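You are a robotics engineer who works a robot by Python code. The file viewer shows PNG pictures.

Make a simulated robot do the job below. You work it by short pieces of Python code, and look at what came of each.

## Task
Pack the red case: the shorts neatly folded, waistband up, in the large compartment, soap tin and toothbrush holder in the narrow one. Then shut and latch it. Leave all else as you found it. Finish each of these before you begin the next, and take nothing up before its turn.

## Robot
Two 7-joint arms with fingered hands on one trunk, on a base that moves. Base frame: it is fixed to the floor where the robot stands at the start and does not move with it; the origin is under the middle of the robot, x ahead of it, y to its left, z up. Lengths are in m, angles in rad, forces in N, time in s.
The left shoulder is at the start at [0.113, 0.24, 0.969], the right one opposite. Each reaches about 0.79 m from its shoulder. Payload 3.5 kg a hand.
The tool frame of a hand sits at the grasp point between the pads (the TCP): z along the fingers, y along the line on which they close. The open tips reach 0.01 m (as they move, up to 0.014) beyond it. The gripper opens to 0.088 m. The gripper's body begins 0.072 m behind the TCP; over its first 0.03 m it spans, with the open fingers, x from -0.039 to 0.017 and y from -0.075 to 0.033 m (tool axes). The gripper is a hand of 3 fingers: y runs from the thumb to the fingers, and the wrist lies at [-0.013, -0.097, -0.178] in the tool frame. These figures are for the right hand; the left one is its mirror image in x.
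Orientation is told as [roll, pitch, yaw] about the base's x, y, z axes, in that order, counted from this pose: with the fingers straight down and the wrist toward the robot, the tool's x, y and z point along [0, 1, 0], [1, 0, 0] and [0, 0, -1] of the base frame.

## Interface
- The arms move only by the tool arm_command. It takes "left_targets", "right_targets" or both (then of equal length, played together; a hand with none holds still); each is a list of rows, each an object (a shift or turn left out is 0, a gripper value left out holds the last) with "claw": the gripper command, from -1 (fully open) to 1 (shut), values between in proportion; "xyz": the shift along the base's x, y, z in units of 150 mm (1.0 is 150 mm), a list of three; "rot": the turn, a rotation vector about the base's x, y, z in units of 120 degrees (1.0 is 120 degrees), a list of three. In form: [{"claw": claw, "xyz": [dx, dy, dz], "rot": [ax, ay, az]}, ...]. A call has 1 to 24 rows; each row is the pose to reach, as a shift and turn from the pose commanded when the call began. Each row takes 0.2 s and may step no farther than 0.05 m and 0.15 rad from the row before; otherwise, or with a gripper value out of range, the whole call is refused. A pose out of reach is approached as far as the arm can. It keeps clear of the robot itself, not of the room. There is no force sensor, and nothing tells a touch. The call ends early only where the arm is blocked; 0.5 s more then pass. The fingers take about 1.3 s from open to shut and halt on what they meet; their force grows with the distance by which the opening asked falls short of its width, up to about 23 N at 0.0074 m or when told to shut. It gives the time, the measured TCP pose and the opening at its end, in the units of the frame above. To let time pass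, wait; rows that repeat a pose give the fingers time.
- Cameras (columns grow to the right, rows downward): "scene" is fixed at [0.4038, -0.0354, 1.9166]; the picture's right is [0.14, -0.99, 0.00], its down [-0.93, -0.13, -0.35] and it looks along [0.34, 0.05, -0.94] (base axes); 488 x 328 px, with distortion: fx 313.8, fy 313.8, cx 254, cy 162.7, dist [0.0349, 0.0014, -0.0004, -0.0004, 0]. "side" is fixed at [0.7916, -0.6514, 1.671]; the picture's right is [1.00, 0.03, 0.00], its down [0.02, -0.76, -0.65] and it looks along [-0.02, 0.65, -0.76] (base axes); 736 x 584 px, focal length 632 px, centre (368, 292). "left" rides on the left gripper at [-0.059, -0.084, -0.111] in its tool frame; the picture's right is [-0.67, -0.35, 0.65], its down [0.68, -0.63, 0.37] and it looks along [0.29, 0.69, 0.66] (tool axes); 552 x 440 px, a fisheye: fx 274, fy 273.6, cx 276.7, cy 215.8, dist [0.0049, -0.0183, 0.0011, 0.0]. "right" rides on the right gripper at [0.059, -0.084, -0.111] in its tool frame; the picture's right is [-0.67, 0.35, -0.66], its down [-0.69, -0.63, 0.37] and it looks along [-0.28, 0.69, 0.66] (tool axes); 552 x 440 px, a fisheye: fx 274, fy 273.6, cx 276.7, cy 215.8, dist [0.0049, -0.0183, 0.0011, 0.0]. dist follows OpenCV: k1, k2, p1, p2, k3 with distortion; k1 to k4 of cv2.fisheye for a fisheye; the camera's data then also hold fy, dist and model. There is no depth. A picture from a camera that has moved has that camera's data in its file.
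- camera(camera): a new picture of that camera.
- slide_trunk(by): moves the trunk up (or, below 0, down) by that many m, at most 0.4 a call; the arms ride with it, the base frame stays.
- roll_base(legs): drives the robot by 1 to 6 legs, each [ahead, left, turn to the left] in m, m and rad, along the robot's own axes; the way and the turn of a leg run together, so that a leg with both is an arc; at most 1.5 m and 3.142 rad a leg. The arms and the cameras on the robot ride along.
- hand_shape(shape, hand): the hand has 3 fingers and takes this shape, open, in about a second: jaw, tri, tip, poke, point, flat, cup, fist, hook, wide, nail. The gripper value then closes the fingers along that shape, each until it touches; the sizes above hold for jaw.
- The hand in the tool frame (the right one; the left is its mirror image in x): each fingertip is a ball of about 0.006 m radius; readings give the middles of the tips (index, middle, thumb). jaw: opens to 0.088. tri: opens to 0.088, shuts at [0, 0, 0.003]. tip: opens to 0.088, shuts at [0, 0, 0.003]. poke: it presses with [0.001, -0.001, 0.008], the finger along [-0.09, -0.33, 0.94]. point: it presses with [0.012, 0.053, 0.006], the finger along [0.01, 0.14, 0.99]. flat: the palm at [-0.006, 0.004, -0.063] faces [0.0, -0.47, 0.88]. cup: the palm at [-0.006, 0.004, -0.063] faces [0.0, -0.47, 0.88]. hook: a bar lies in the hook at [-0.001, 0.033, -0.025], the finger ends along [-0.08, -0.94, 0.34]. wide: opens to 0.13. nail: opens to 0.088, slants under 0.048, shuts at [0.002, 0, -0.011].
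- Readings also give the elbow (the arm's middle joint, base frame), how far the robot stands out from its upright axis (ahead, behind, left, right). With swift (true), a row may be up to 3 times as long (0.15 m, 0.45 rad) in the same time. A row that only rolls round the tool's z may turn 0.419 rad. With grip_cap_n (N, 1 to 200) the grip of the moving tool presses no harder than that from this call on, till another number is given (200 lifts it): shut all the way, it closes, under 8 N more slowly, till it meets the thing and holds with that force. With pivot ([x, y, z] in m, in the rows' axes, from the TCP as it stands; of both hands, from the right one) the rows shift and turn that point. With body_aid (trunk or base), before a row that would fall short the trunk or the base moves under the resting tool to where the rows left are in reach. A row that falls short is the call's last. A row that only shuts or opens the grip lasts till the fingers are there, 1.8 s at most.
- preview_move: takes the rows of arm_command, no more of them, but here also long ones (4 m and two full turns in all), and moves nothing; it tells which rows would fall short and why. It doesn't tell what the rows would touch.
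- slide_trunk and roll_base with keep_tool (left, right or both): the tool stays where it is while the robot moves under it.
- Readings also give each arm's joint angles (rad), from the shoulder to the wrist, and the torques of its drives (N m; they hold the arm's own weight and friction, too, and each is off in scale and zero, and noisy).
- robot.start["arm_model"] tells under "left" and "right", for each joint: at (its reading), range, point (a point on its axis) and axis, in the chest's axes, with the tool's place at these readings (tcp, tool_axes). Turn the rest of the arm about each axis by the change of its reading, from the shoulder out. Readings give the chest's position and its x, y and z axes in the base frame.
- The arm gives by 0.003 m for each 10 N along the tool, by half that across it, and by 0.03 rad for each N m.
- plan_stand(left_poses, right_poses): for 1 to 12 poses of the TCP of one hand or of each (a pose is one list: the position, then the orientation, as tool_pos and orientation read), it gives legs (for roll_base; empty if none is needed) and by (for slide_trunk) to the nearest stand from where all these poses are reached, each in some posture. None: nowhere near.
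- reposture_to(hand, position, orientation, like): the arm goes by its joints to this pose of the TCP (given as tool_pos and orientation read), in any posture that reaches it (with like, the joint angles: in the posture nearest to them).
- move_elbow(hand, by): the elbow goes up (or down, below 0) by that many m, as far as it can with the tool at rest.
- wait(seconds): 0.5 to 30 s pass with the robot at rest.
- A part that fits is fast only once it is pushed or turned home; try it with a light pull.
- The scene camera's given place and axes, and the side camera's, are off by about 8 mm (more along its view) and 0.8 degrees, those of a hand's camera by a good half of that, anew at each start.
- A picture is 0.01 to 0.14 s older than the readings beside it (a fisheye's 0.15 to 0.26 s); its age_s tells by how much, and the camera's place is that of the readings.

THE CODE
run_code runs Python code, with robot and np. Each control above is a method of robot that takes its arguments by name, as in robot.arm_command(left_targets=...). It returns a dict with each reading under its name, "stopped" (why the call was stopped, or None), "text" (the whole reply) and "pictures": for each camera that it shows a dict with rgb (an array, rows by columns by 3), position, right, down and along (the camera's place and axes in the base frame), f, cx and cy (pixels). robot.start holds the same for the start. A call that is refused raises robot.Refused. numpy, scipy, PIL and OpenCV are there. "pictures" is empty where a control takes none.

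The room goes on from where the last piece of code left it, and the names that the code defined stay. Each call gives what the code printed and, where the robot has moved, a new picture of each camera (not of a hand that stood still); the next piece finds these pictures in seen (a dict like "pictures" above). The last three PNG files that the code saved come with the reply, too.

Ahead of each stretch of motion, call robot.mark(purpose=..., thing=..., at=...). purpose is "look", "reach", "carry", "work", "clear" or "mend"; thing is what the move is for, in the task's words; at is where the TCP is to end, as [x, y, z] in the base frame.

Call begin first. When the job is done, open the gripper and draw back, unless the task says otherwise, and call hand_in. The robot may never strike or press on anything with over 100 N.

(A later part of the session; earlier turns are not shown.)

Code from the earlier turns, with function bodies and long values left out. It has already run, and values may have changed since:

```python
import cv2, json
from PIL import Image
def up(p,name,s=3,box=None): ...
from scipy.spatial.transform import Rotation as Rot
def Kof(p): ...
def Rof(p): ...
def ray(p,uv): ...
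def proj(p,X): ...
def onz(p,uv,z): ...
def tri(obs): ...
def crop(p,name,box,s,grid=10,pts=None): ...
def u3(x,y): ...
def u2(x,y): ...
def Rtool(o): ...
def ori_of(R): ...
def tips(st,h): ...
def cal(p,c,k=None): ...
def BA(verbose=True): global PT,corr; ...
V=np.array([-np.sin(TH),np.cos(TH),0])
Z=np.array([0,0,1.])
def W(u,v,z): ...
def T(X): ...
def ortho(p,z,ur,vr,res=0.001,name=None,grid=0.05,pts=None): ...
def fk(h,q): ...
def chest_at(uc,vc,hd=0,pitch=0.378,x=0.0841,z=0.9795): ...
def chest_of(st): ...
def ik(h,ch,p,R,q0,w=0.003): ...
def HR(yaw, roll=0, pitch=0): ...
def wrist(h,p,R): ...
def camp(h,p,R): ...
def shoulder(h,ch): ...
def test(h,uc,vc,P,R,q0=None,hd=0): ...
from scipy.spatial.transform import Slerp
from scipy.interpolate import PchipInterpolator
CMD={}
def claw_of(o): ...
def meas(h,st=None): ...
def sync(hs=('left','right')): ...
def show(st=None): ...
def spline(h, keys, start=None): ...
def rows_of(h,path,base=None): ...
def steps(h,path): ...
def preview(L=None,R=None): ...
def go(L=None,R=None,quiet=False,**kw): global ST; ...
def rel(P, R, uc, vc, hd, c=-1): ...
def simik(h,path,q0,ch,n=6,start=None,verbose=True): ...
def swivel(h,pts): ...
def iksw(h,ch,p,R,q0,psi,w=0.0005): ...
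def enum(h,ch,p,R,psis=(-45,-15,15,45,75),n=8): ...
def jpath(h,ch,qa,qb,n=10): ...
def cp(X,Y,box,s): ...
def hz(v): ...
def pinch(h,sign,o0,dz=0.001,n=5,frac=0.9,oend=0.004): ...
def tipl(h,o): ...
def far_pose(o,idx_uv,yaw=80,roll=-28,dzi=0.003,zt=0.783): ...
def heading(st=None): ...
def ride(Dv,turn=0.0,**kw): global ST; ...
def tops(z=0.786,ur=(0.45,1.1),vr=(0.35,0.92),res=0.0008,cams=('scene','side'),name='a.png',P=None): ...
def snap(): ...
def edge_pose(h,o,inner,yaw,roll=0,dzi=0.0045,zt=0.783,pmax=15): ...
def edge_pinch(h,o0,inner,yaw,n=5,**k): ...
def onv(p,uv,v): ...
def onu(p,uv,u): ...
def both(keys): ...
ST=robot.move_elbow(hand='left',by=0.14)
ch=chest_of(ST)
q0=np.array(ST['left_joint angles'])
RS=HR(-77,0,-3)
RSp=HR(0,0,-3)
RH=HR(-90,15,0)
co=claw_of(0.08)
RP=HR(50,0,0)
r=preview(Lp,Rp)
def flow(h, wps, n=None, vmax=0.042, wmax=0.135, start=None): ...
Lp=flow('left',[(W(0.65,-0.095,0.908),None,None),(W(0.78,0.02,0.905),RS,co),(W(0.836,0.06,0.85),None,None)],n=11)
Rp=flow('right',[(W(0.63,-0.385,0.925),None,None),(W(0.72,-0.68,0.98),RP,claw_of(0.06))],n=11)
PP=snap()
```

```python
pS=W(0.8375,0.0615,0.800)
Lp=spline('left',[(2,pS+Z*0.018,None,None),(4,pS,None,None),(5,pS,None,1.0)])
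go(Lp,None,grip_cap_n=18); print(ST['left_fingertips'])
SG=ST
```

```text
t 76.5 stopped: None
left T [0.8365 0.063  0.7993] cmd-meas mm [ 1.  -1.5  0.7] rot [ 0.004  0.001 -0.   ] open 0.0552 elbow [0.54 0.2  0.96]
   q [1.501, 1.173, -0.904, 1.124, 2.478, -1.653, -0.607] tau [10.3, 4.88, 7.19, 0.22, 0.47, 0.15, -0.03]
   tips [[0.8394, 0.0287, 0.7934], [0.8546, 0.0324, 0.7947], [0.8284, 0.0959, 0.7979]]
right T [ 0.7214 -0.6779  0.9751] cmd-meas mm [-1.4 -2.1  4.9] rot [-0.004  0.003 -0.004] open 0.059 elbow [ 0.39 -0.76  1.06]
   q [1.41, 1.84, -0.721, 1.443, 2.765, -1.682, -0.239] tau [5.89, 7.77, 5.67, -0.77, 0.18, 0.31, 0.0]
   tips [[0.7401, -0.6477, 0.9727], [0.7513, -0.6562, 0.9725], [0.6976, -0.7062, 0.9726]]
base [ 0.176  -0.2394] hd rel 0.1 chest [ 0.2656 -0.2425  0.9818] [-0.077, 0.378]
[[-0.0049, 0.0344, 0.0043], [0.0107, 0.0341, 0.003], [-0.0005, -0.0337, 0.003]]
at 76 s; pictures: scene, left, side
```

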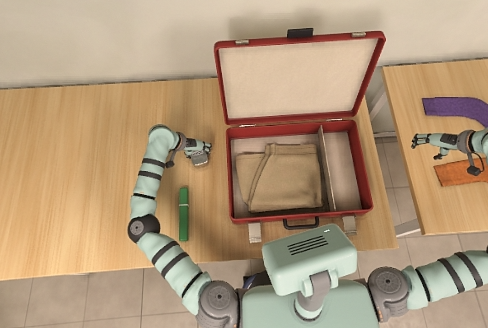

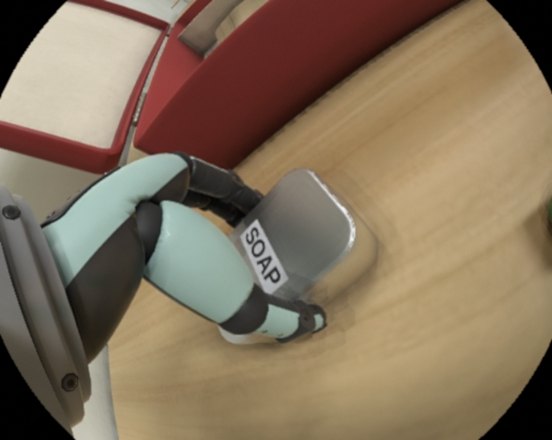

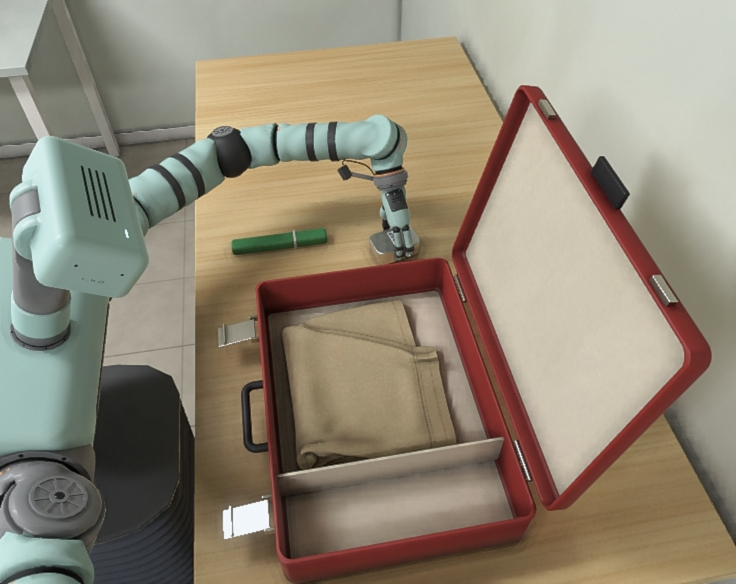

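```python
Lp=flow('left',[(W(0.835,0.058,0.875),RS,None),(W(0.80,-0.03,0.935),None,None),(W(0.70,-0.32,0.95),None,None),(W(0.647,-0.463,0.915),RSp,None)],vmax=0.04)
print(len(Lp),steps('left',Lp)); r=preview(Lp,None)
if 'fall short' not in r['text']:
    robot.mark(purpose='carry',thing='soap tin',at=W(0.647,-0.463,0.804).tolist())
    go(Lp,None); print(ST['left_fingertips'])
```

```text
18 (np.float64(0.0386), 0.094)
left hand would fall short: row 17, 18 (row 17: the arm would meet the robot's body; short by 0.004 m and 0.0 rad; the last pose is in reach with the trunk moved by 0.05 m; with body_aid the robot looks for a place from which the rows are in reach)
left fingertips at the last pose, as now bent (base frame): [[0.763, -0.317, 0.909], [0.76, -0.302, 0.91], [0.697, -0.325, 0.913]]
at 76 s; pictures: scene, side
```

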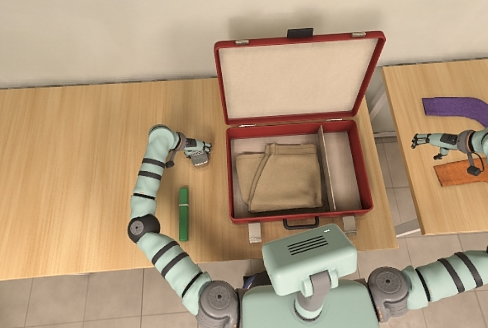

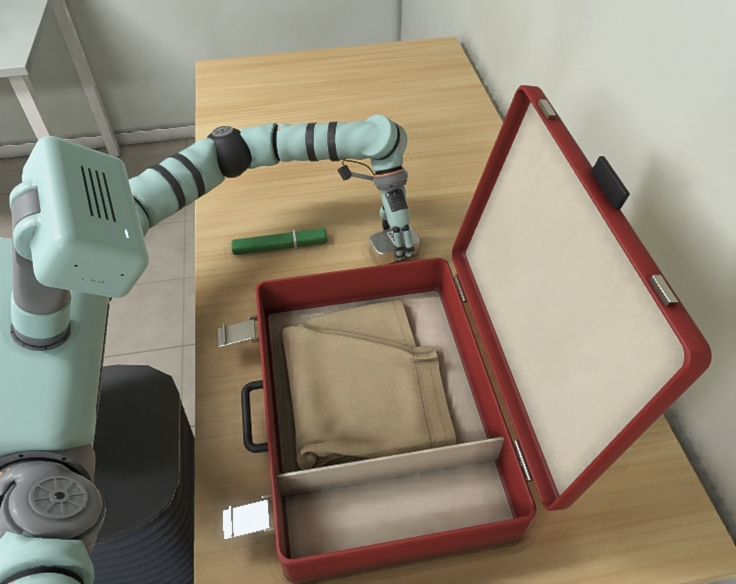

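```python
Dv=W(0,-0.135,0)
L1=flow('left',[(W(0.835,0.06,0.87),RS,None),(W(0.825,0.035,0.925),HR(-68,0,-3),None)])
pP=W(0.838,-0.463,0.804)
rest=[[W(0.82,-0.28,0.94)-Dv,HR(-35,0,-3),1],[pP+Z*0.11-Dv,RSp,1],[pP-Dv,RSp,1],[pP+Z*0.12-Dv,RSp,1],[W(0.72,-0.15,0.95)-Dv,HR(-50,5,0),1],[W(0.615,0.116,0.90)-Dv,HR(-90,0,0),1],[W(0.615,0.116,0.795)-Dv,HR(-90,0,0),1],[W(0.615,0.116,0.92)-Dv,HR(-90,0,0),1],[W(0.69,-0.463,0.92)-Dv,HR(-90,0,0),1],[W(0.69,-0.463,0.80)-Dv,HR(-90,0,0),1]]
r=preview(L1+rest,None)
```

```text
left hand would fall short: row 11, 12, 13, 14 (row 11: joint 1, 5 at its end (1 is at the shoulder); short by 0.084 m and 0.209 rad; another posture of the arm reaches the last pose; with body_aid the robot looks for a place from which the rows are in reach)
left fingertips at the last pose, as now bent (base frame): [[0.745, -0.212, 0.795], [0.76, -0.209, 0.796], [0.737, -0.145, 0.796]]
at 76 s; pictures: scene, side
```

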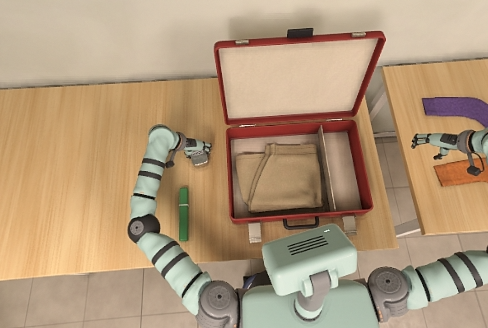

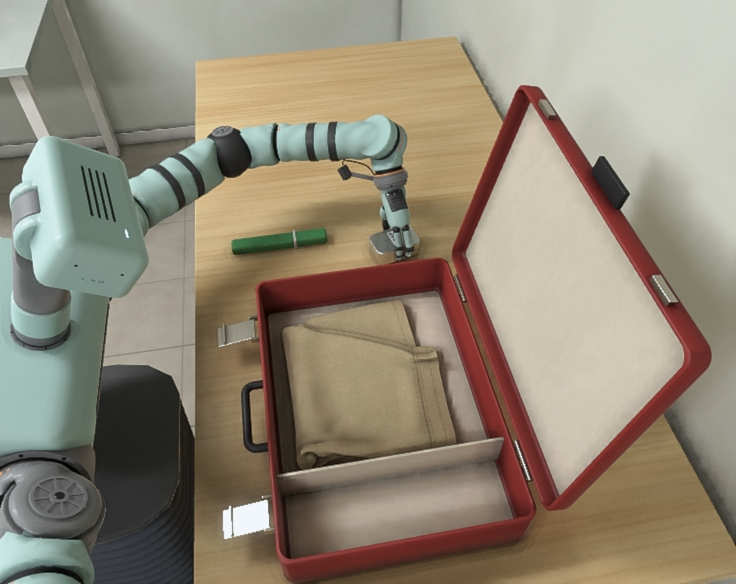

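```python
def tab(h,ch,p,R,q0,psis=(-20,0,20,40)):
    for psi in psis:
        q,e,sw,pts=iksw(h,ch,p,R,np.array(q0,float),psi)
        print('   psi',psi,'got %.0f'%sw,'e %.4f'%e,np.round(q,2),np.round(T(pts[3]),2))
for dv in (-0.10,):
    chx=chest_at(0.178,-0.242+dv)
    for nm_,R in [('-90 r20',HR(-90,20,-4)),('-90 r30',HR(-90,30,-6)),('+90',HR(90,0,0))]:
        print(dv,nm_); tab('left',chx,W(0.615,0.116,0.795),R,[1.2,1.5,-1.0,1.7,2.3,-1.5,-0.5 if nm_[0]=='-' else 2.0])
    print('place'); tab('left',chx,W(0.69,-0.463,0.80),HR(-90,20,-4),[1.8,0.3,-1.0,1.5,1.8,-1.2,0])
    print('soap'); tab('left',chx,pP,RSp,[1.8,0.3,-1.0,1.2,1.8,-1.8,2])
```

```text
-0.1 -90 r20
   psi -20 got -12 e 0.0004 [ 2.94  2.45 -2.48  1.83  2.47 -1.66 -1.19] [0.28 0.18 0.94]
   psi 0 got 0 e 0.0000 [ 2.7   2.33 -2.4   1.84  2.55 -1.47 -1.34] [0.28 0.19 0.98]
   psi 20 got 20 e 0.0000 [ 2.01  2.18 -1.95  1.87  2.76 -1.21 -1.62] [0.29 0.18 1.05]
   psi 40 got 25 e 0.0009 [ 1.75  2.16 -1.75  1.87  2.83 -1.15 -1.7 ] [0.3  0.18 1.07]
-0.1 -90 r30
   psi -20 got -13 e 0.0003 [ 2.83  2.54 -2.38  1.92  2.38 -1.51 -1.36] [0.25 0.17 0.93]
   psi 0 got 0 e 0.0000 [ 2.57  2.41 -2.3   1.94  2.47 -1.29 -1.53] [0.25 0.18 0.98]
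   psi 20 got 20 e 0.0000 [ 1.99  2.26 -1.96  1.96  2.71 -1.03 -1.83] [0.26 0.18 1.05]
   psi 40 got 27 e 0.0007 [ 1.7   2.24 -1.75  1.97  2.83 -0.95 -1.95] [0.27 0.17 1.08]
-0.1 +90
   psi -20 got 20 e 0.0061 [ 2.65  1.89 -2.5   2.2   1.84 -2.01  2.97] [0.37 0.17 1.07]
   psi 0 got 21 e 0.0057 [ 2.68  1.88 -2.54  2.2   1.84 -2.    2.97] [0.38 0.17 1.07]
   psi 20 got 21 e 0.0056 [ 2.68  1.87 -2.54  2.2   1.85 -2.    2.97] [0.38 0.17 1.07]
   psi 40 got 21 e 0.0057 [ 2.67  1.86 -2.54  2.19  1.85 -1.99  2.97] [0.38 0.17 1.07]
place
   psi -20 got -20 e 0.0000 [ 1.64  0.45 -1.    1.77  1.48 -1.49  0.32] [ 0.62 -0.1   0.91]
   psi 0 got -0 e 0.0000 [ 1.88  0.56 -1.29  1.77  1.52 -1.17  0.34] [ 0.62 -0.09  0.98]
   psi 20 got 20 e 0.0000 [ 2.14  0.59 -1.6   1.77  1.55 -0.85  0.36] [ 0.62 -0.1   1.05]
   psi 40 got 40 e 0.0000 [ 2.4   0.54 -1.91  1.77  1.59 -0.52  0.35] [ 0.59 -0.13  1.12]
soap
   psi -20 got -20 e 0.0000 [ 1.85  0.15 -0.99  0.97  1.29 -1.79  1.68] [ 0.61 -0.2   0.95]
   psi 0 got -0 e 0.0000 [ 1.99  0.22 -1.29  0.97  1.5  -1.62  1.71] [ 0.61 -0.2   0.99]
   psi 20 got 20 e 0.0000 [ 2.14  0.24 -1.59  0.97  1.7  -1.42  1.71] [ 0.61 -0.2   1.03]
   psi 40 got 40 e 0.0000 [ 2.29  0.21 -1.89  0.97  1.93 -1.21  1.66] [ 0.6  -0.22  1.06]
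at 76 s; pictures: none, as the robot has not moved
```

```python
Dv=W(0,-0.10,0)
for RH in (HR(-90,20,-4),HR(-90,28,-6)):
    rest=[[W(0.82,-0.28,0.94)-Dv,HR(-35,0,-3),1],[pP+Z*0.11-Dv,RSp,1],[pP-Dv,RSp,1],[pP+Z*0.12-Dv,RSp,1],[W(0.75,-0.15,0.95)-Dv,HR(-50,10,0),1],[W(0.62,0.116,0.86)-Dv,RH,1],[W(0.62,0.116,0.795)-Dv,RH,1],[W(0.65,0.08,0.90)-Dv,RH,1],[W(0.73,-0.15,0.93)-Dv,RH,1],[W(0.69,-0.463,0.92)-Dv,RH,1],[W(0.69,-0.463,0.80)-Dv,RH,1]]
    r=preview(L1+rest,None)
```

```text
every row is in reach
left fingertips at the last pose, as now bent (base frame): [[0.754, -0.245, 0.792], [0.768, -0.243, 0.798], [0.745, -0.179, 0.799]]
every row is in reach
left fingertips at the last pose, as now bent (base frame): [[0.755, -0.245, 0.79], [0.768, -0.243, 0.798], [0.745, -0.179, 0.8]]
at 76 s; pictures: scene, side
```

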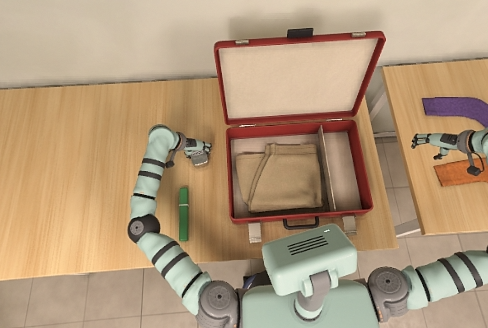

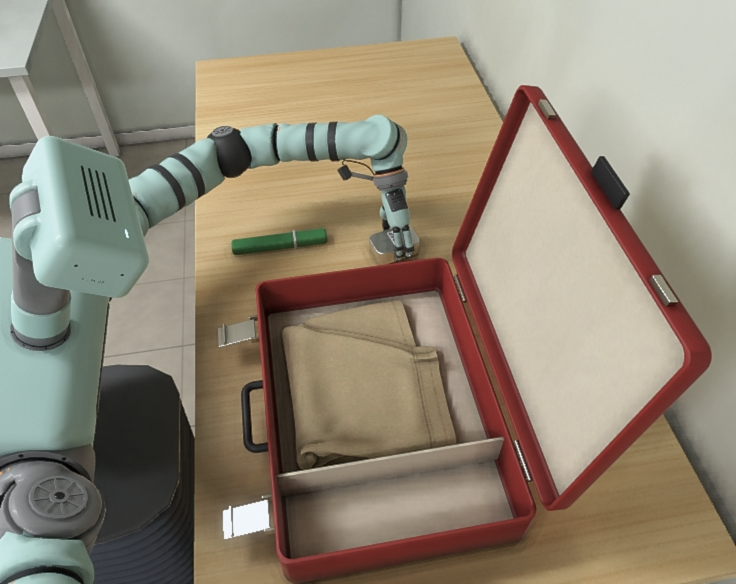

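```python
pP=W(0.835,-0.463,0.804)
robot.mark(purpose='carry',thing='soap tin',at=pP.tolist())
go(L1,None,quiet=True); print(ST['left_opening'],ST['stopped'])
if not ST['stopped'] and ST['left_opening']>0.05:
    ride(W(0,-0.103,0))
    Lp=flow('left',[(W(0.82,-0.28,0.935),HR(-32,0,-3),None),(pP+Z*0.115+V*0.02,RSp,None),(pP+Z*0.095,None,None)],vmax=0.04)
    print(len(Lp),steps('left',Lp)); r=preview(Lp,None)
    if 'fall short' not in r['text']:
        go(Lp,None); print(ST['left_fingertips'])
```

```text
0.0257 None
at 78 s; pictures: scene, left, side
```

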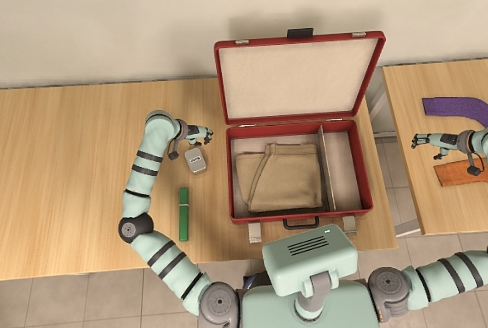

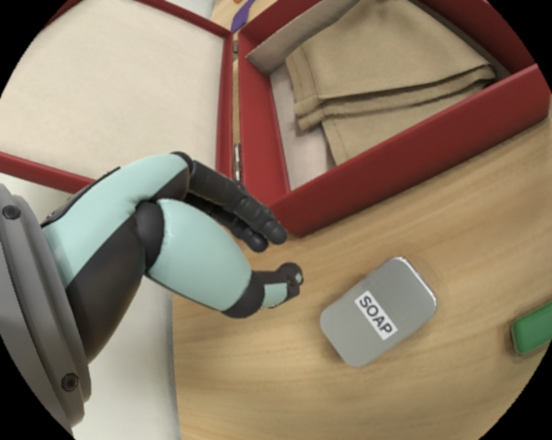

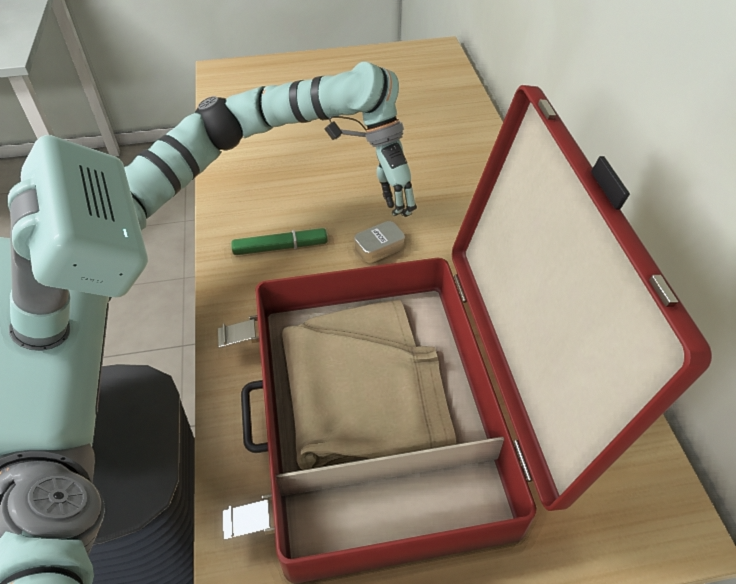

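```python
print(ST['text']); print(SG['pictures'].keys())
P7=dict(seen)
if 'left' in SG['pictures']:
    crop(SG['pictures']['left'],'a.png',(180,130,400,370),5,pts=proj(cal(SG['pictures']['left'],'left'),tips(SG,'left')))
    crop(SG['pictures']['side'],'b.png',(355,170,440,275),10) if 'side' in SG['pictures'] else None
Image.fromarray(np.hstack([ortho(cal(seen[c],c),0.812,(0.72,0.90),(-0.01,0.14),0.0003,grid=0.02) for c in ('left','scene','side')])).save('c.png')
```

```text
time_s: 78.0
left_tool_pos: [0.8013, 0.2046, 0.9227]
left_orientation: [0.0, 0.051, -0.98]
left_opening: 0.0257
left_shape: jaw
left_fingertips: [[-0.0038, 0.0123, 0.0008], [0.0091, 0.0173, 0.0018], [-0.0024, -0.0028, -0.0031]]
left_joint angles: [1.744, 1.26, -0.948, 1.25, 2.524, -1.728, -0.218]
left_joint torques: [9.82, 3.53, 7.65, -0.28, 0.35, 0.24, -0.05]
left_elbow: [0.4838, 0.3097, 1.0244]
right_tool_pos: [0.8464, -0.514, 0.9747]
right_orientation: [0.0, -0.005, 1.085]
right_opening: 0.059
right_shape: jaw
right_fingertips: [[0.0049, 0.0352, 0.0026], [-0.0092, 0.0358, 0.0028], [0.0001, -0.037, 0.0023]]
right_joint angles: [1.408, 1.838, -0.723, 1.443, 2.763, -1.679, -0.241]
right_joint torques: [6.28, 7.87, 5.73, -0.82, 0.19, 0.29, 0.02]
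right_elbow: [0.5406, -0.661, 1.0625]
left joints allow a turn about the tool's z of: [0.524, -2.967]
trunk travel left (down, up): [-0.077, 0.378]
robot x, y, heading: [0.2218, -0.1978, 0.211]
stands out: [0.682, 0.263, 0.506, 0.591]
chest position: [0.3105, -0.1826, 0.9819]
chest axes: [[0.9087, 0.197, -0.368], [-0.2117, 0.9773, 0.0006], [0.3597, 0.0774, 0.9298]]
dict_keys([])
at 78 s; pictures: c.png
```

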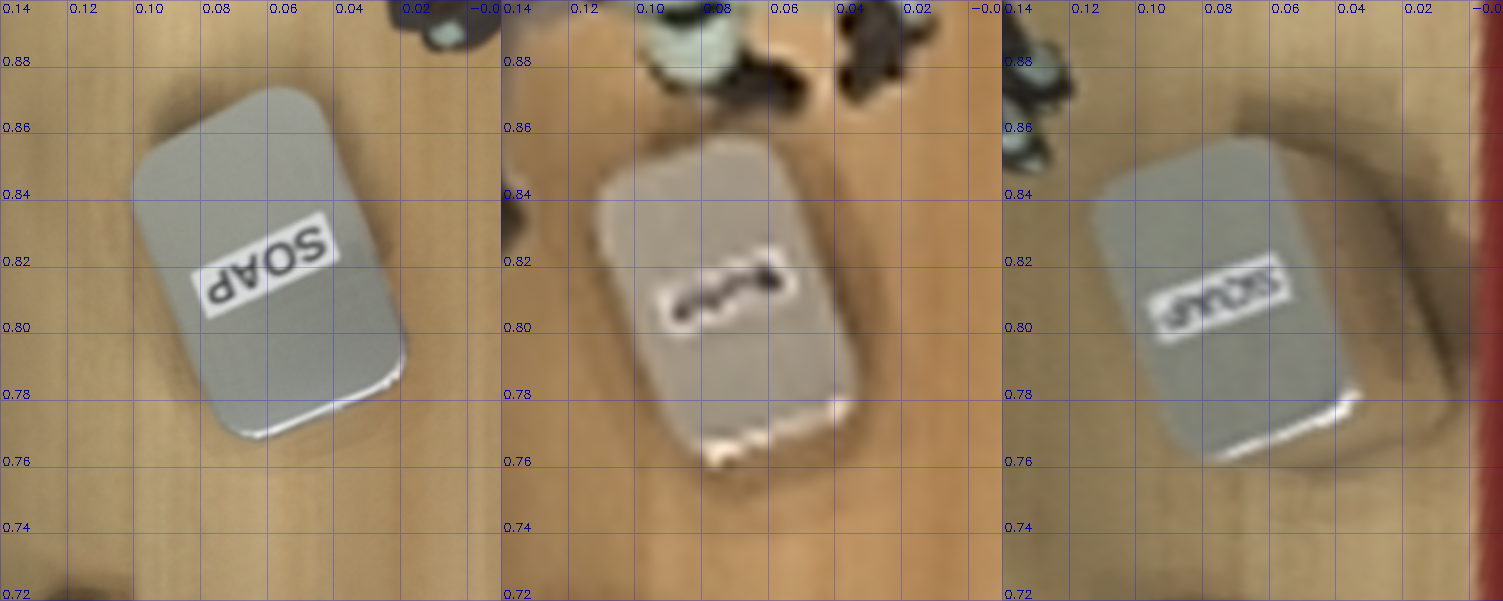

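```python
PP=snap()
Image.fromarray(np.hstack([ortho(cal(PP[c],c),0.812,(0.72,0.90),(-0.01,0.14),0.0003,grid=0.02) for c in ('left','scene','side')])).save('c.png')
crop(PP['left'],'a.png',(200,140,460,390),4)
r=robot.camera(camera='left'); print(r['text'])
```

```text
taken
at 79 s; pictures: c.png, a.png
```

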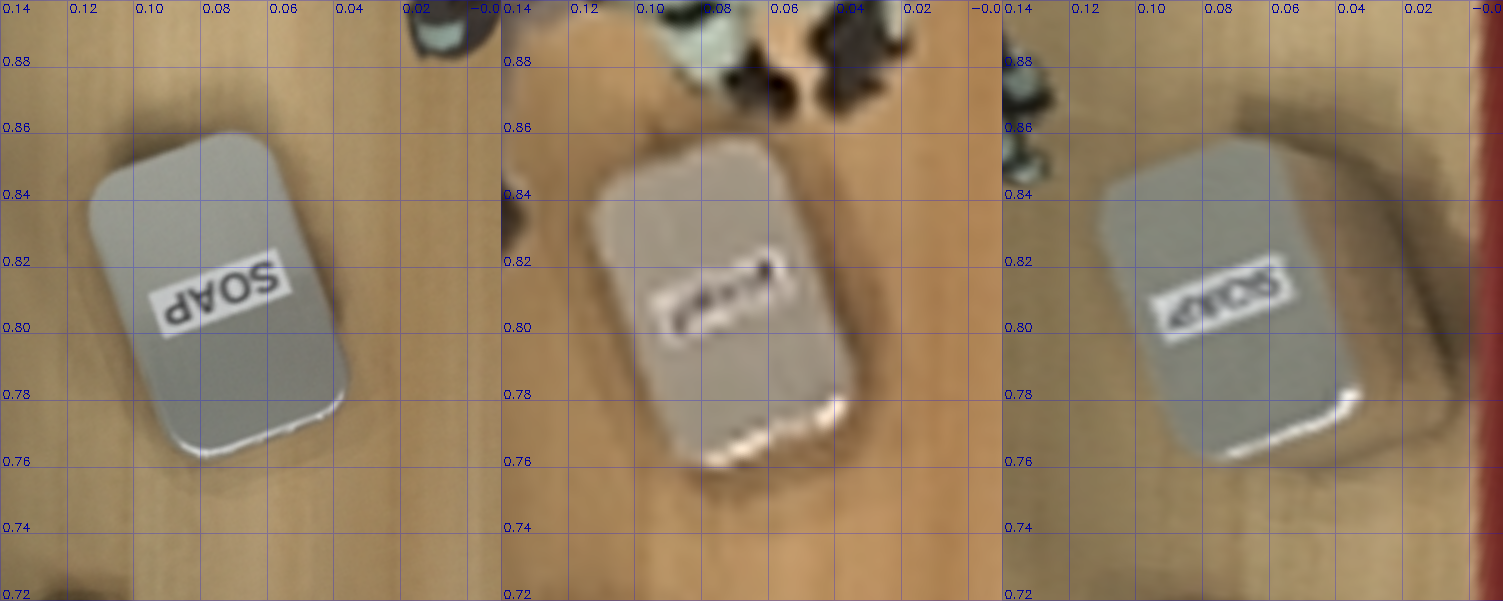

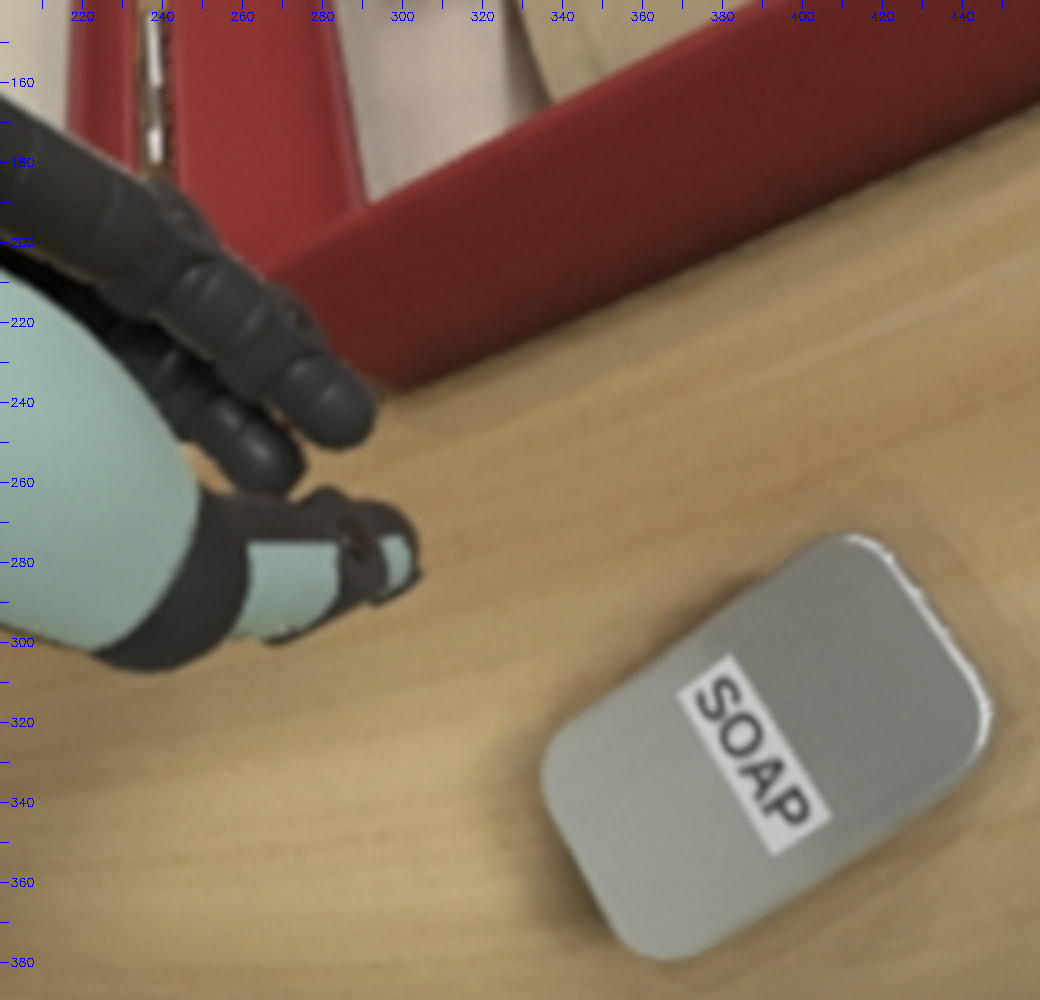

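```python
sync(('left',)); RS=HR(-70.5,0,2); pS=W(0.8105,0.0745,0.795)
Lp=spline('left',[(5,pS+Z*0.04,RS,co),(7,pS+Z*0.008,None,None),(8,pS,None,None),(9,pS,None,1.0)])
print(steps('left',Lp))
robot.mark(purpose='mend',thing='soap tin',at=pS.tolist())
go(Lp,None,grip_cap_n=9); print(ST['left_fingertips']); G1=robot.camera(camera='left')['pictures']['left']; SG=ST
if not ST['stopped'] and 0.05<ST['left_opening']<0.062:
    Lp=spline('left',[(3,pS+Z*0.018,None,None)])
    go(Lp,None); print(ST['left_fingertips']); G2=robot.camera(camera='left')['pictures']['left']
    Image.fromarray(np.hstack([crop(g,'a.png',(190,140,400,370),3.6) for g in (G1,G2)])).save('a.png')
```

```text
(np.float64(0.0231), 0.019)
t 82.5 stopped: None
left T [0.8105 0.0754 0.7962] cmd-meas mm [ 0.  -0.9 -1.2] rot [-0.003  0.004 -0.005] open 0.0613 elbow [0.5  0.23 0.96]
   q [1.363, 1.33, -0.869, 1.335, 2.485, -1.429, -0.602] tau [9.24, 5.31, 7.75, 0.02, 0.32, 0.16, 0.0]
   tips [[0.8199, 0.0354, 0.7925], [0.8312, 0.0469, 0.7941], [0.7989, 0.1051, 0.7915]]
right T [ 0.7214 -0.6779  0.9751] cmd-meas mm [-1.4 -2.1  4.9] rot [-0.004  0.003 -0.004] open 0.059 elbow [ 0.39 -0.76  1.06]
   q [1.41, 1.838, -0.721, 1.443, 2.763, -1.682, -0.239] tau [5.83, 7.66, 5.48, -0.63, 0.2, 0.33, -0.01]
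   tips [[0.7401, -0.6477, 0.9727], [0.7513, -0.6562, 0.9725], [0.6976, -0.7062, 0.9726]]
base [ 0.176  -0.2394] hd rel 0.1 chest [ 0.2658 -0.2422  0.982 ] [-0.077, 0.378]
[[-0.0047, 0.0407, 0.0051], [0.0099, 0.0337, 0.0033], [-0.0009, -0.032, 0.0036]]
t 83.5 stopped: None
left T [0.8106 0.0773 0.8122] cmd-meas mm [-0.1 -2.8  0.8] rot [ 0.001  0.003 -0.003] open 0.0613 elbow [0.5  0.24 0.97]
   q [1.391, 1.346, -0.862, 1.337, 2.506, -1.466, -0.572] tau [9.24, 5.45, 8.42, -0.3, 0.54, 0.21, 0.01]
   tips [[0.8199, 0.0373, 0.8086], [0.8315, 0.0496, 0.8109], [0.7984, 0.1078, 0.8086]]
right T [ 0.7214 -0.6778  0.9752] cmd-meas mm [-1.4 -2.2  4.8] rot [-0.004  0.003 -0.004] open 0.059 elbow [ 0.39 -0.76  1.06]
   q [1.41, 1.84, -0.721, 1.443, 2.763, -1.682, -0.239] tau [5.77, 7.72, 5.37, -0.53, 0.2, 0.34, 0.01]
   tips [[0.7401, -0.6476, 0.9728], [0.7514, -0.6561, 0.9726], [0.6976, -0.7061, 0.9727]]
base [ 0.176  -0.2394] hd rel 0.1 chest [ 0.2658 -0.2421  0.982 ] [-0.077, 0.378]
[[-0.0047, 0.0407, 0.0051], [0.0104, 0.0331, 0.0025], [-0.0012, -0.0329, 0.0024]]
at 83 s; pictures: scene, left, side, a.png
```

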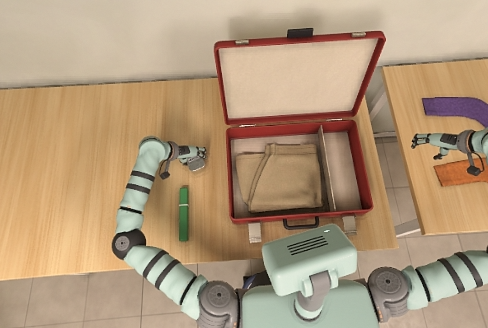

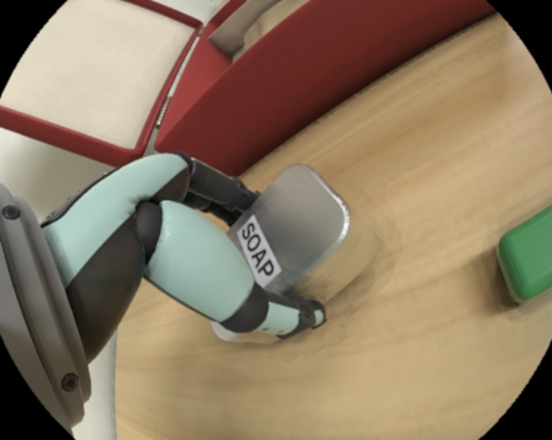

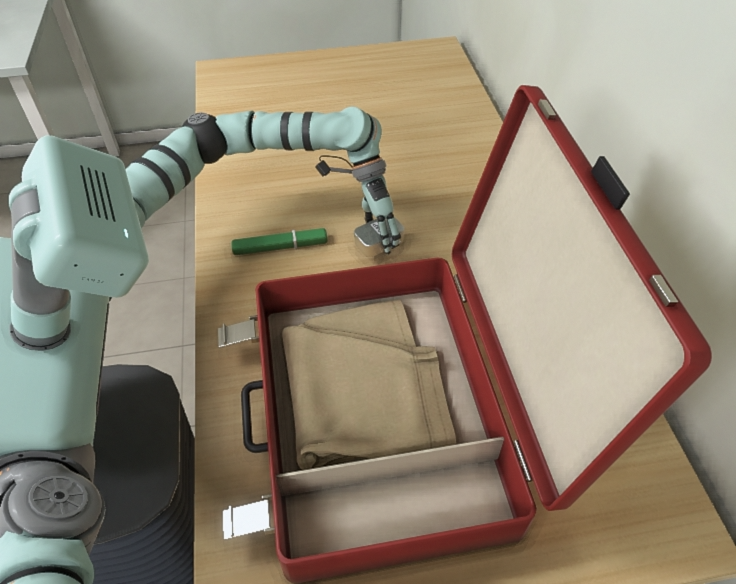

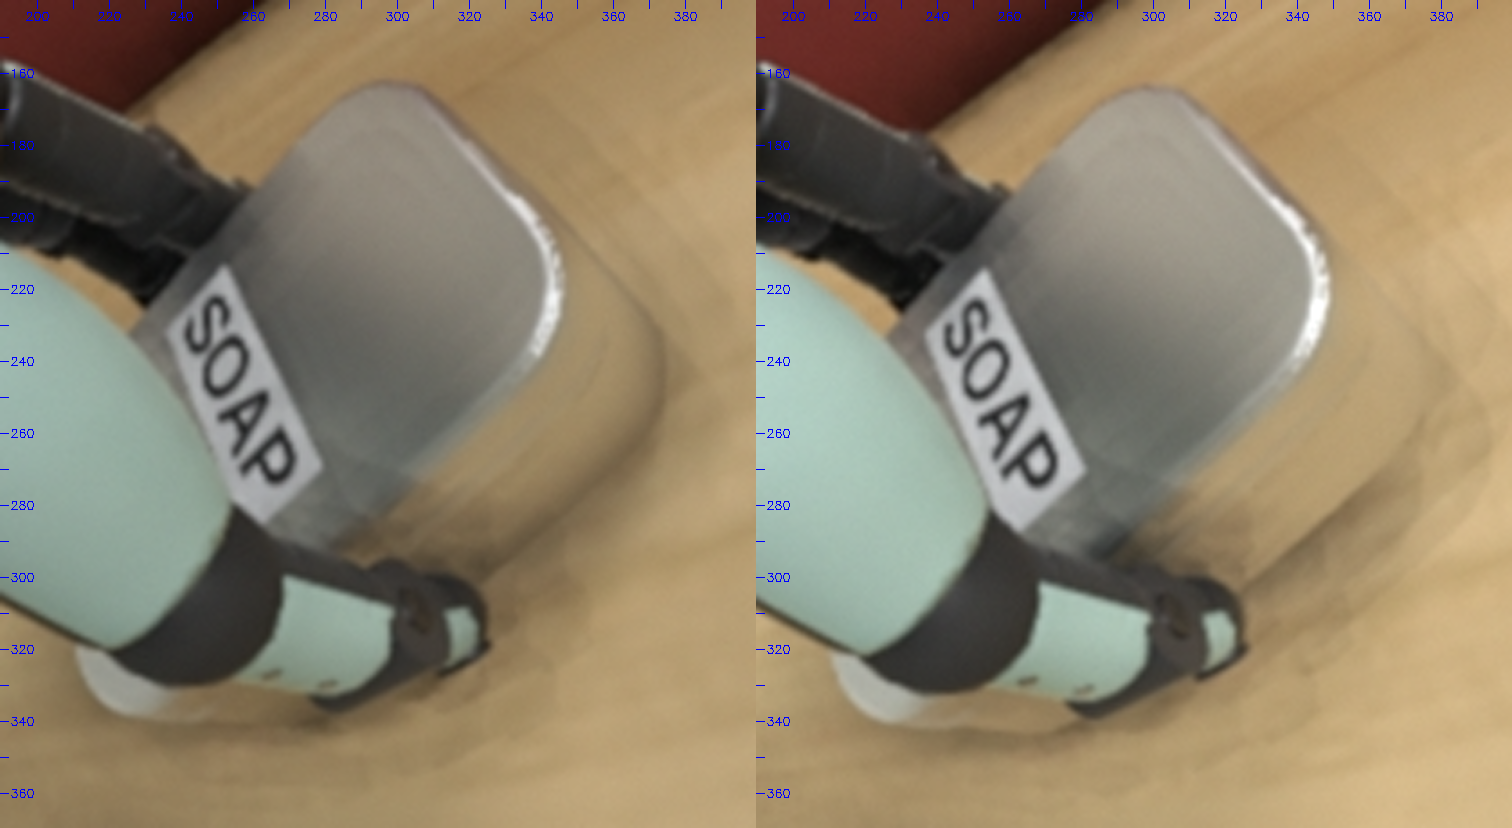

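```python
ST=robot.wait(seconds=1.0); print(ST['left_fingertips'],ST['left_opening']); PP=snap(); G3=PP['left']
Image.fromarray(np.hstack([crop(g,'a.png',(190,140,400,370),3.6,pts=proj(cal(g,'left'),tips(ST,'left'))) for g in (G2,G3)])).save('a.png')
Image.fromarray(np.hstack([crop(PP['side'],'b.png',(345,180,425,270),9),crop(PP['scene'],'b.png',(170,132,220,177),18)])).save('b.png')
def shift(a,b,box):
    f=lambda g:cv2.cvtColor(g['rgb'][box[1]:box[3],box[0]:box[2]],cv2.COLOR_RGB2GRAY).astype(np.float32)
    return np.round(cv2.phaseCorrelate(f(a),f(b),cv2.createHanningWindow((box[2]-box[0],box[3]-box[1]),cv2.CV_32F))[0],2)
print(shift(G1,G2,(240,215,290,285)),shift(G2,G3,(240,215,290,285)))
```

```text
[[-0.0051, 0.0402, 0.0046], [0.0095, 0.0335, 0.0028], [-0.0002, -0.0339, 0.0033]] 0.0613
[1.43 0.92] [0.06 0.12]
at 84 s; pictures: scene, side, a.png, b.png
```

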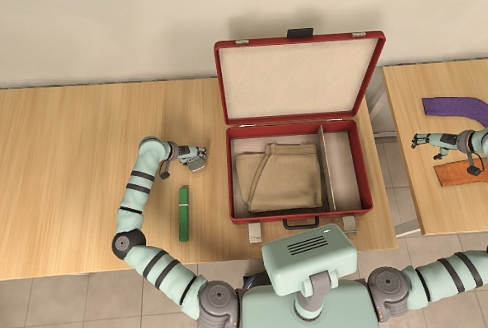

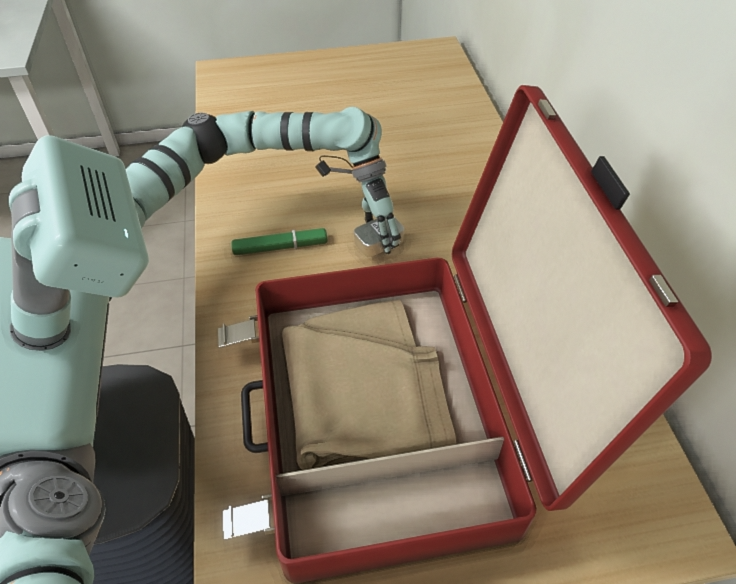

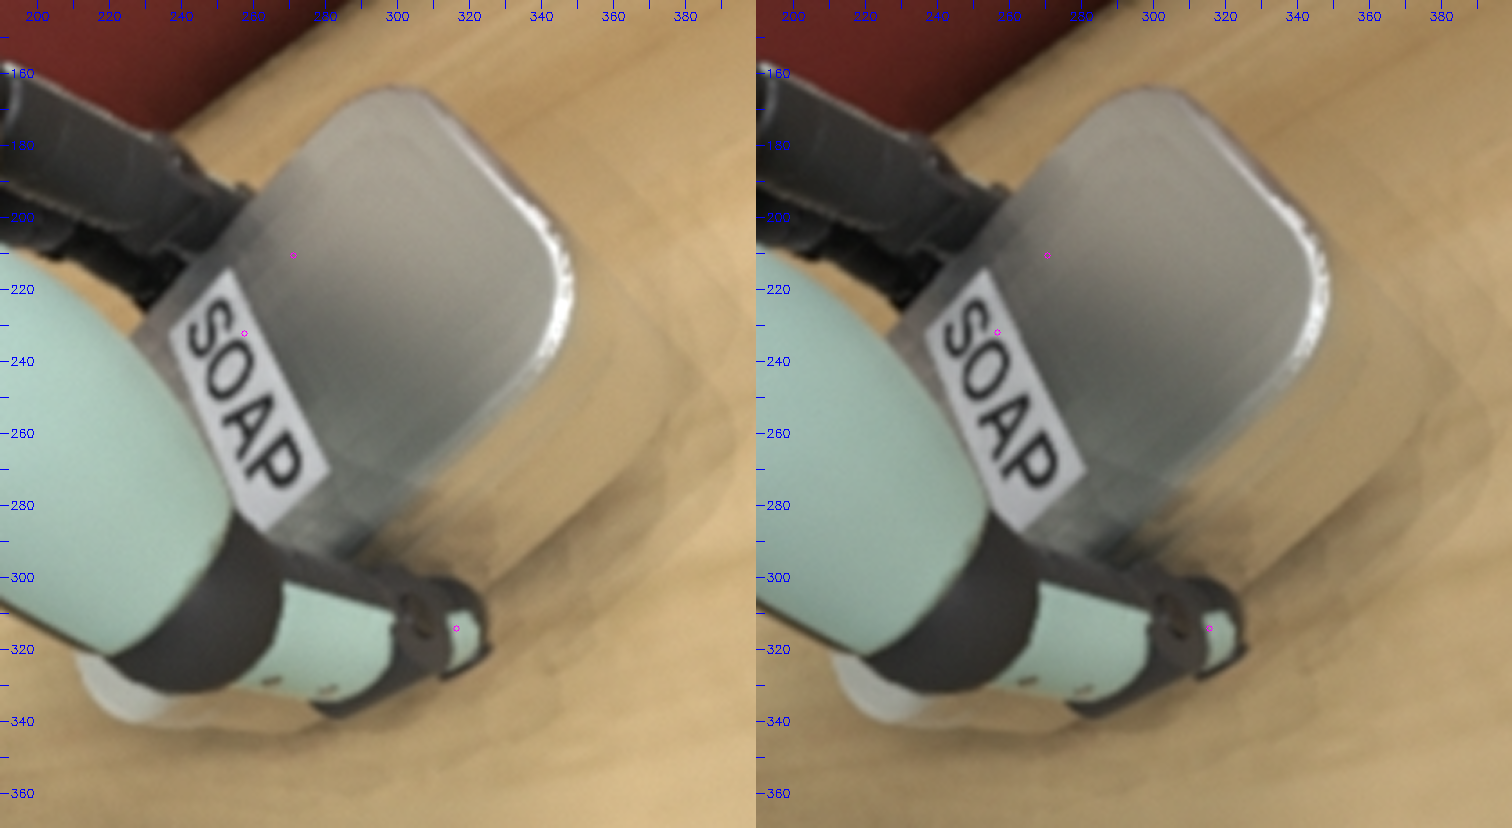

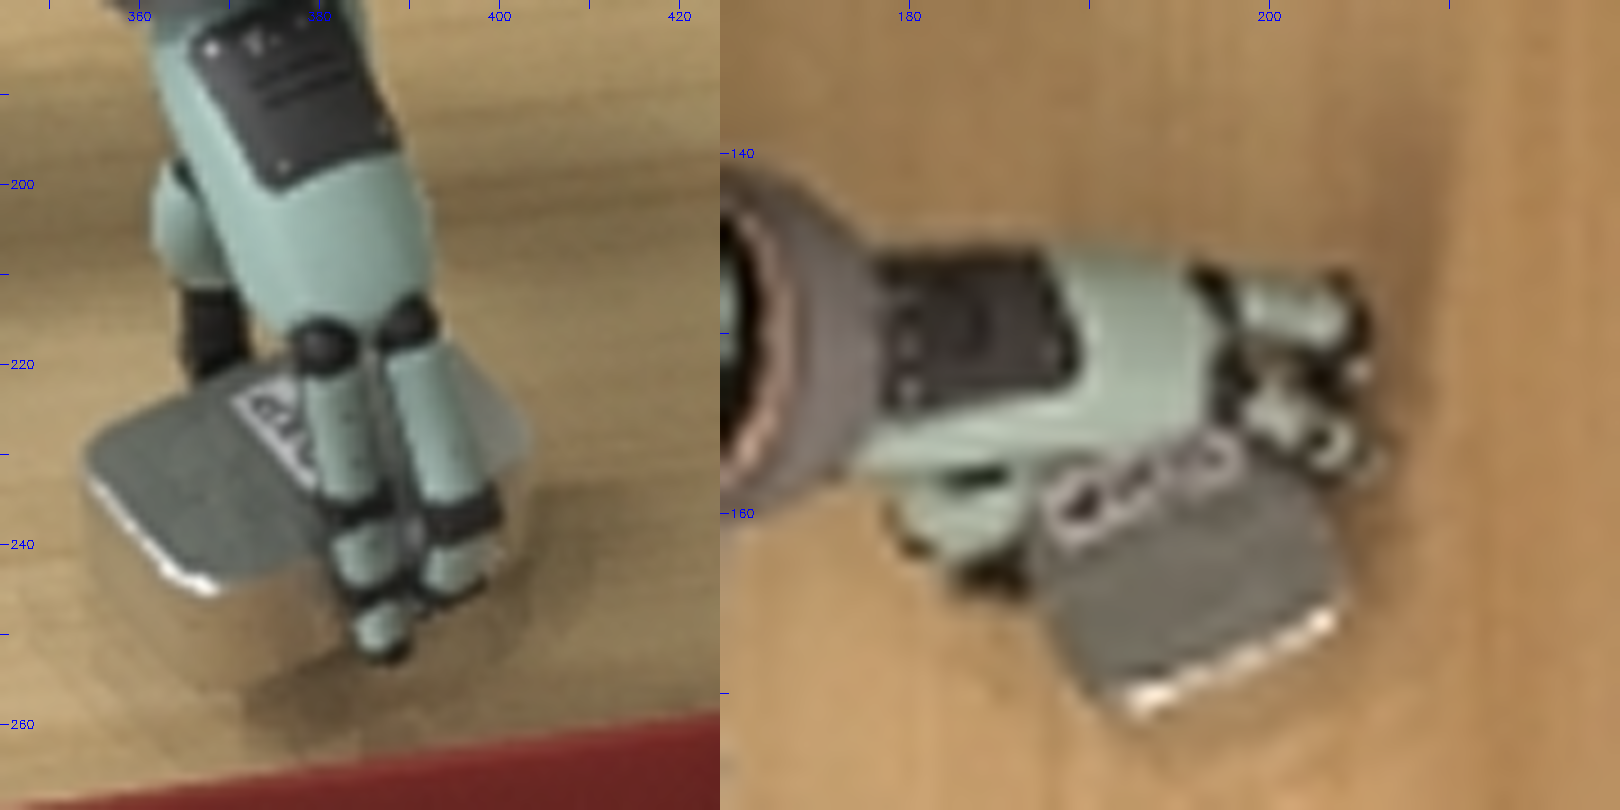

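```python
robot.mark(purpose='carry',thing='soap tin',at=pP.tolist())
Lp=flow('left',[(pS+Z*0.07,None,None),(W(0.81,0.05,0.905),None,None)],vmax=0.016)
go(Lp,None,quiet=True); G4=robot.camera(camera='left')['pictures']['left']
s=shift(G3,G4,(240,215,290,285)); print(len(Lp),ST['left_fingertips'],ST['left_opening'],s)
if np.abs(s).max()<1.5 and ST['left_opening']>0.055:
    ride(W(0,-0.103,0)); G5=robot.camera(camera='left')['pictures']['left']
    print(ST['left_fingertips'],shift(G3,G5,(240,215,290,285)))
```

```text
8 [[-0.0051, 0.0402, 0.0046], [0.0093, 0.0339, 0.0028], [0.0, -0.0317, 0.0029]] 0.0587 [-2.13 -1.51]
at 86 s; pictures: scene, left, side
```

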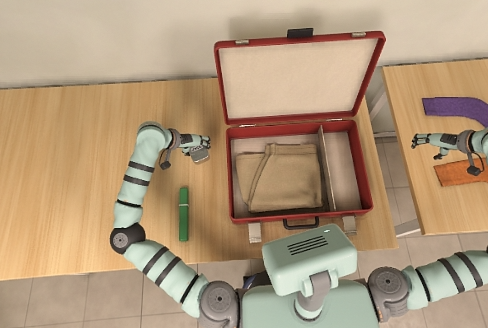

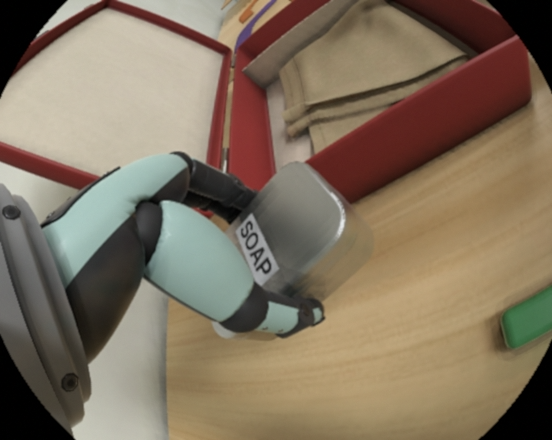

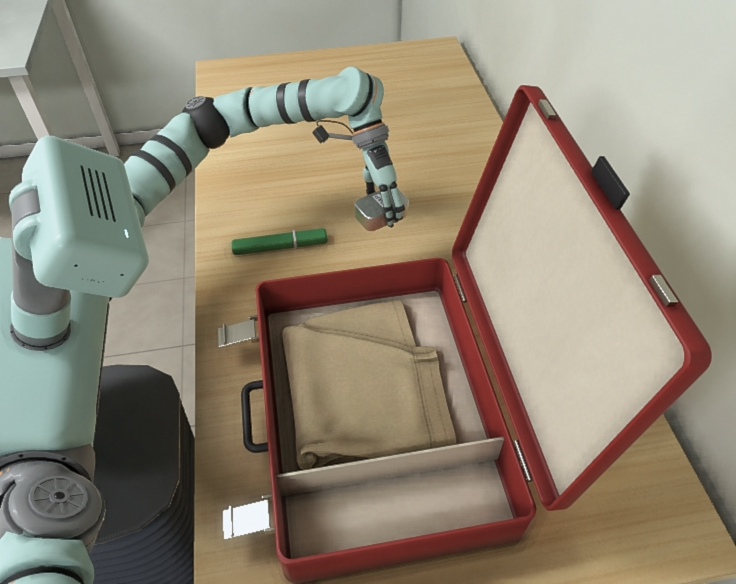

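```python
ride(W(0,-0.103,0)); G5=robot.camera(camera='left')['pictures']['left']
print(ST['left_fingertips'],shift(G4,G5,(240,215,290,285)))
Image.fromarray(np.hstack([crop(g,'a.png',(190,140,400,370),3.6) for g in (G4,G5)])).save('a.png')
```

```text
t 87.9 stopped: None
left T [ 0.8092 -0.0565  0.9081] cmd-meas mm [0. 0. 0.] rot [0. 0. 0.] open 0.0582 elbow [0.52 0.12 1.01]
   q [1.625, 1.354, -0.897, 1.335, 2.594, -1.639, -0.356] tau [9.83, 4.36, 8.2, -0.02, 0.41, 0.32, 0.02]
   tips [[0.817, -0.0938, 0.9051], [0.83, -0.0857, 0.9049], [0.7989, -0.0267, 0.9041]]
right T [ 0.7209 -0.7866  0.9739] cmd-meas mm [0. 0. 0.] rot [0. 0. 0.] open 0.059 elbow [ 0.39 -0.87  1.06]
   q [1.41, 1.84, -0.721, 1.443, 2.765, -1.682, -0.239] tau [5.86, 8.43, 5.65, -0.55, 0.2, 0.32, 0.01]
   tips [[0.7398, -0.7565, 0.9714], [0.751, -0.7651, 0.9712], [0.6971, -0.8149, 0.9715]]
base [ 0.1783 -0.3474] hd rel 0.1 chest [ 0.2654 -0.3503  0.9819] [-0.077, 0.378]
[[-0.0049, 0.0376, 0.0043], [0.01, 0.0342, 0.0044], [0.0, -0.0317, 0.0029]] [ 0.86 -0.61]
at 88 s; pictures: scene, right, left, side, a.png
```

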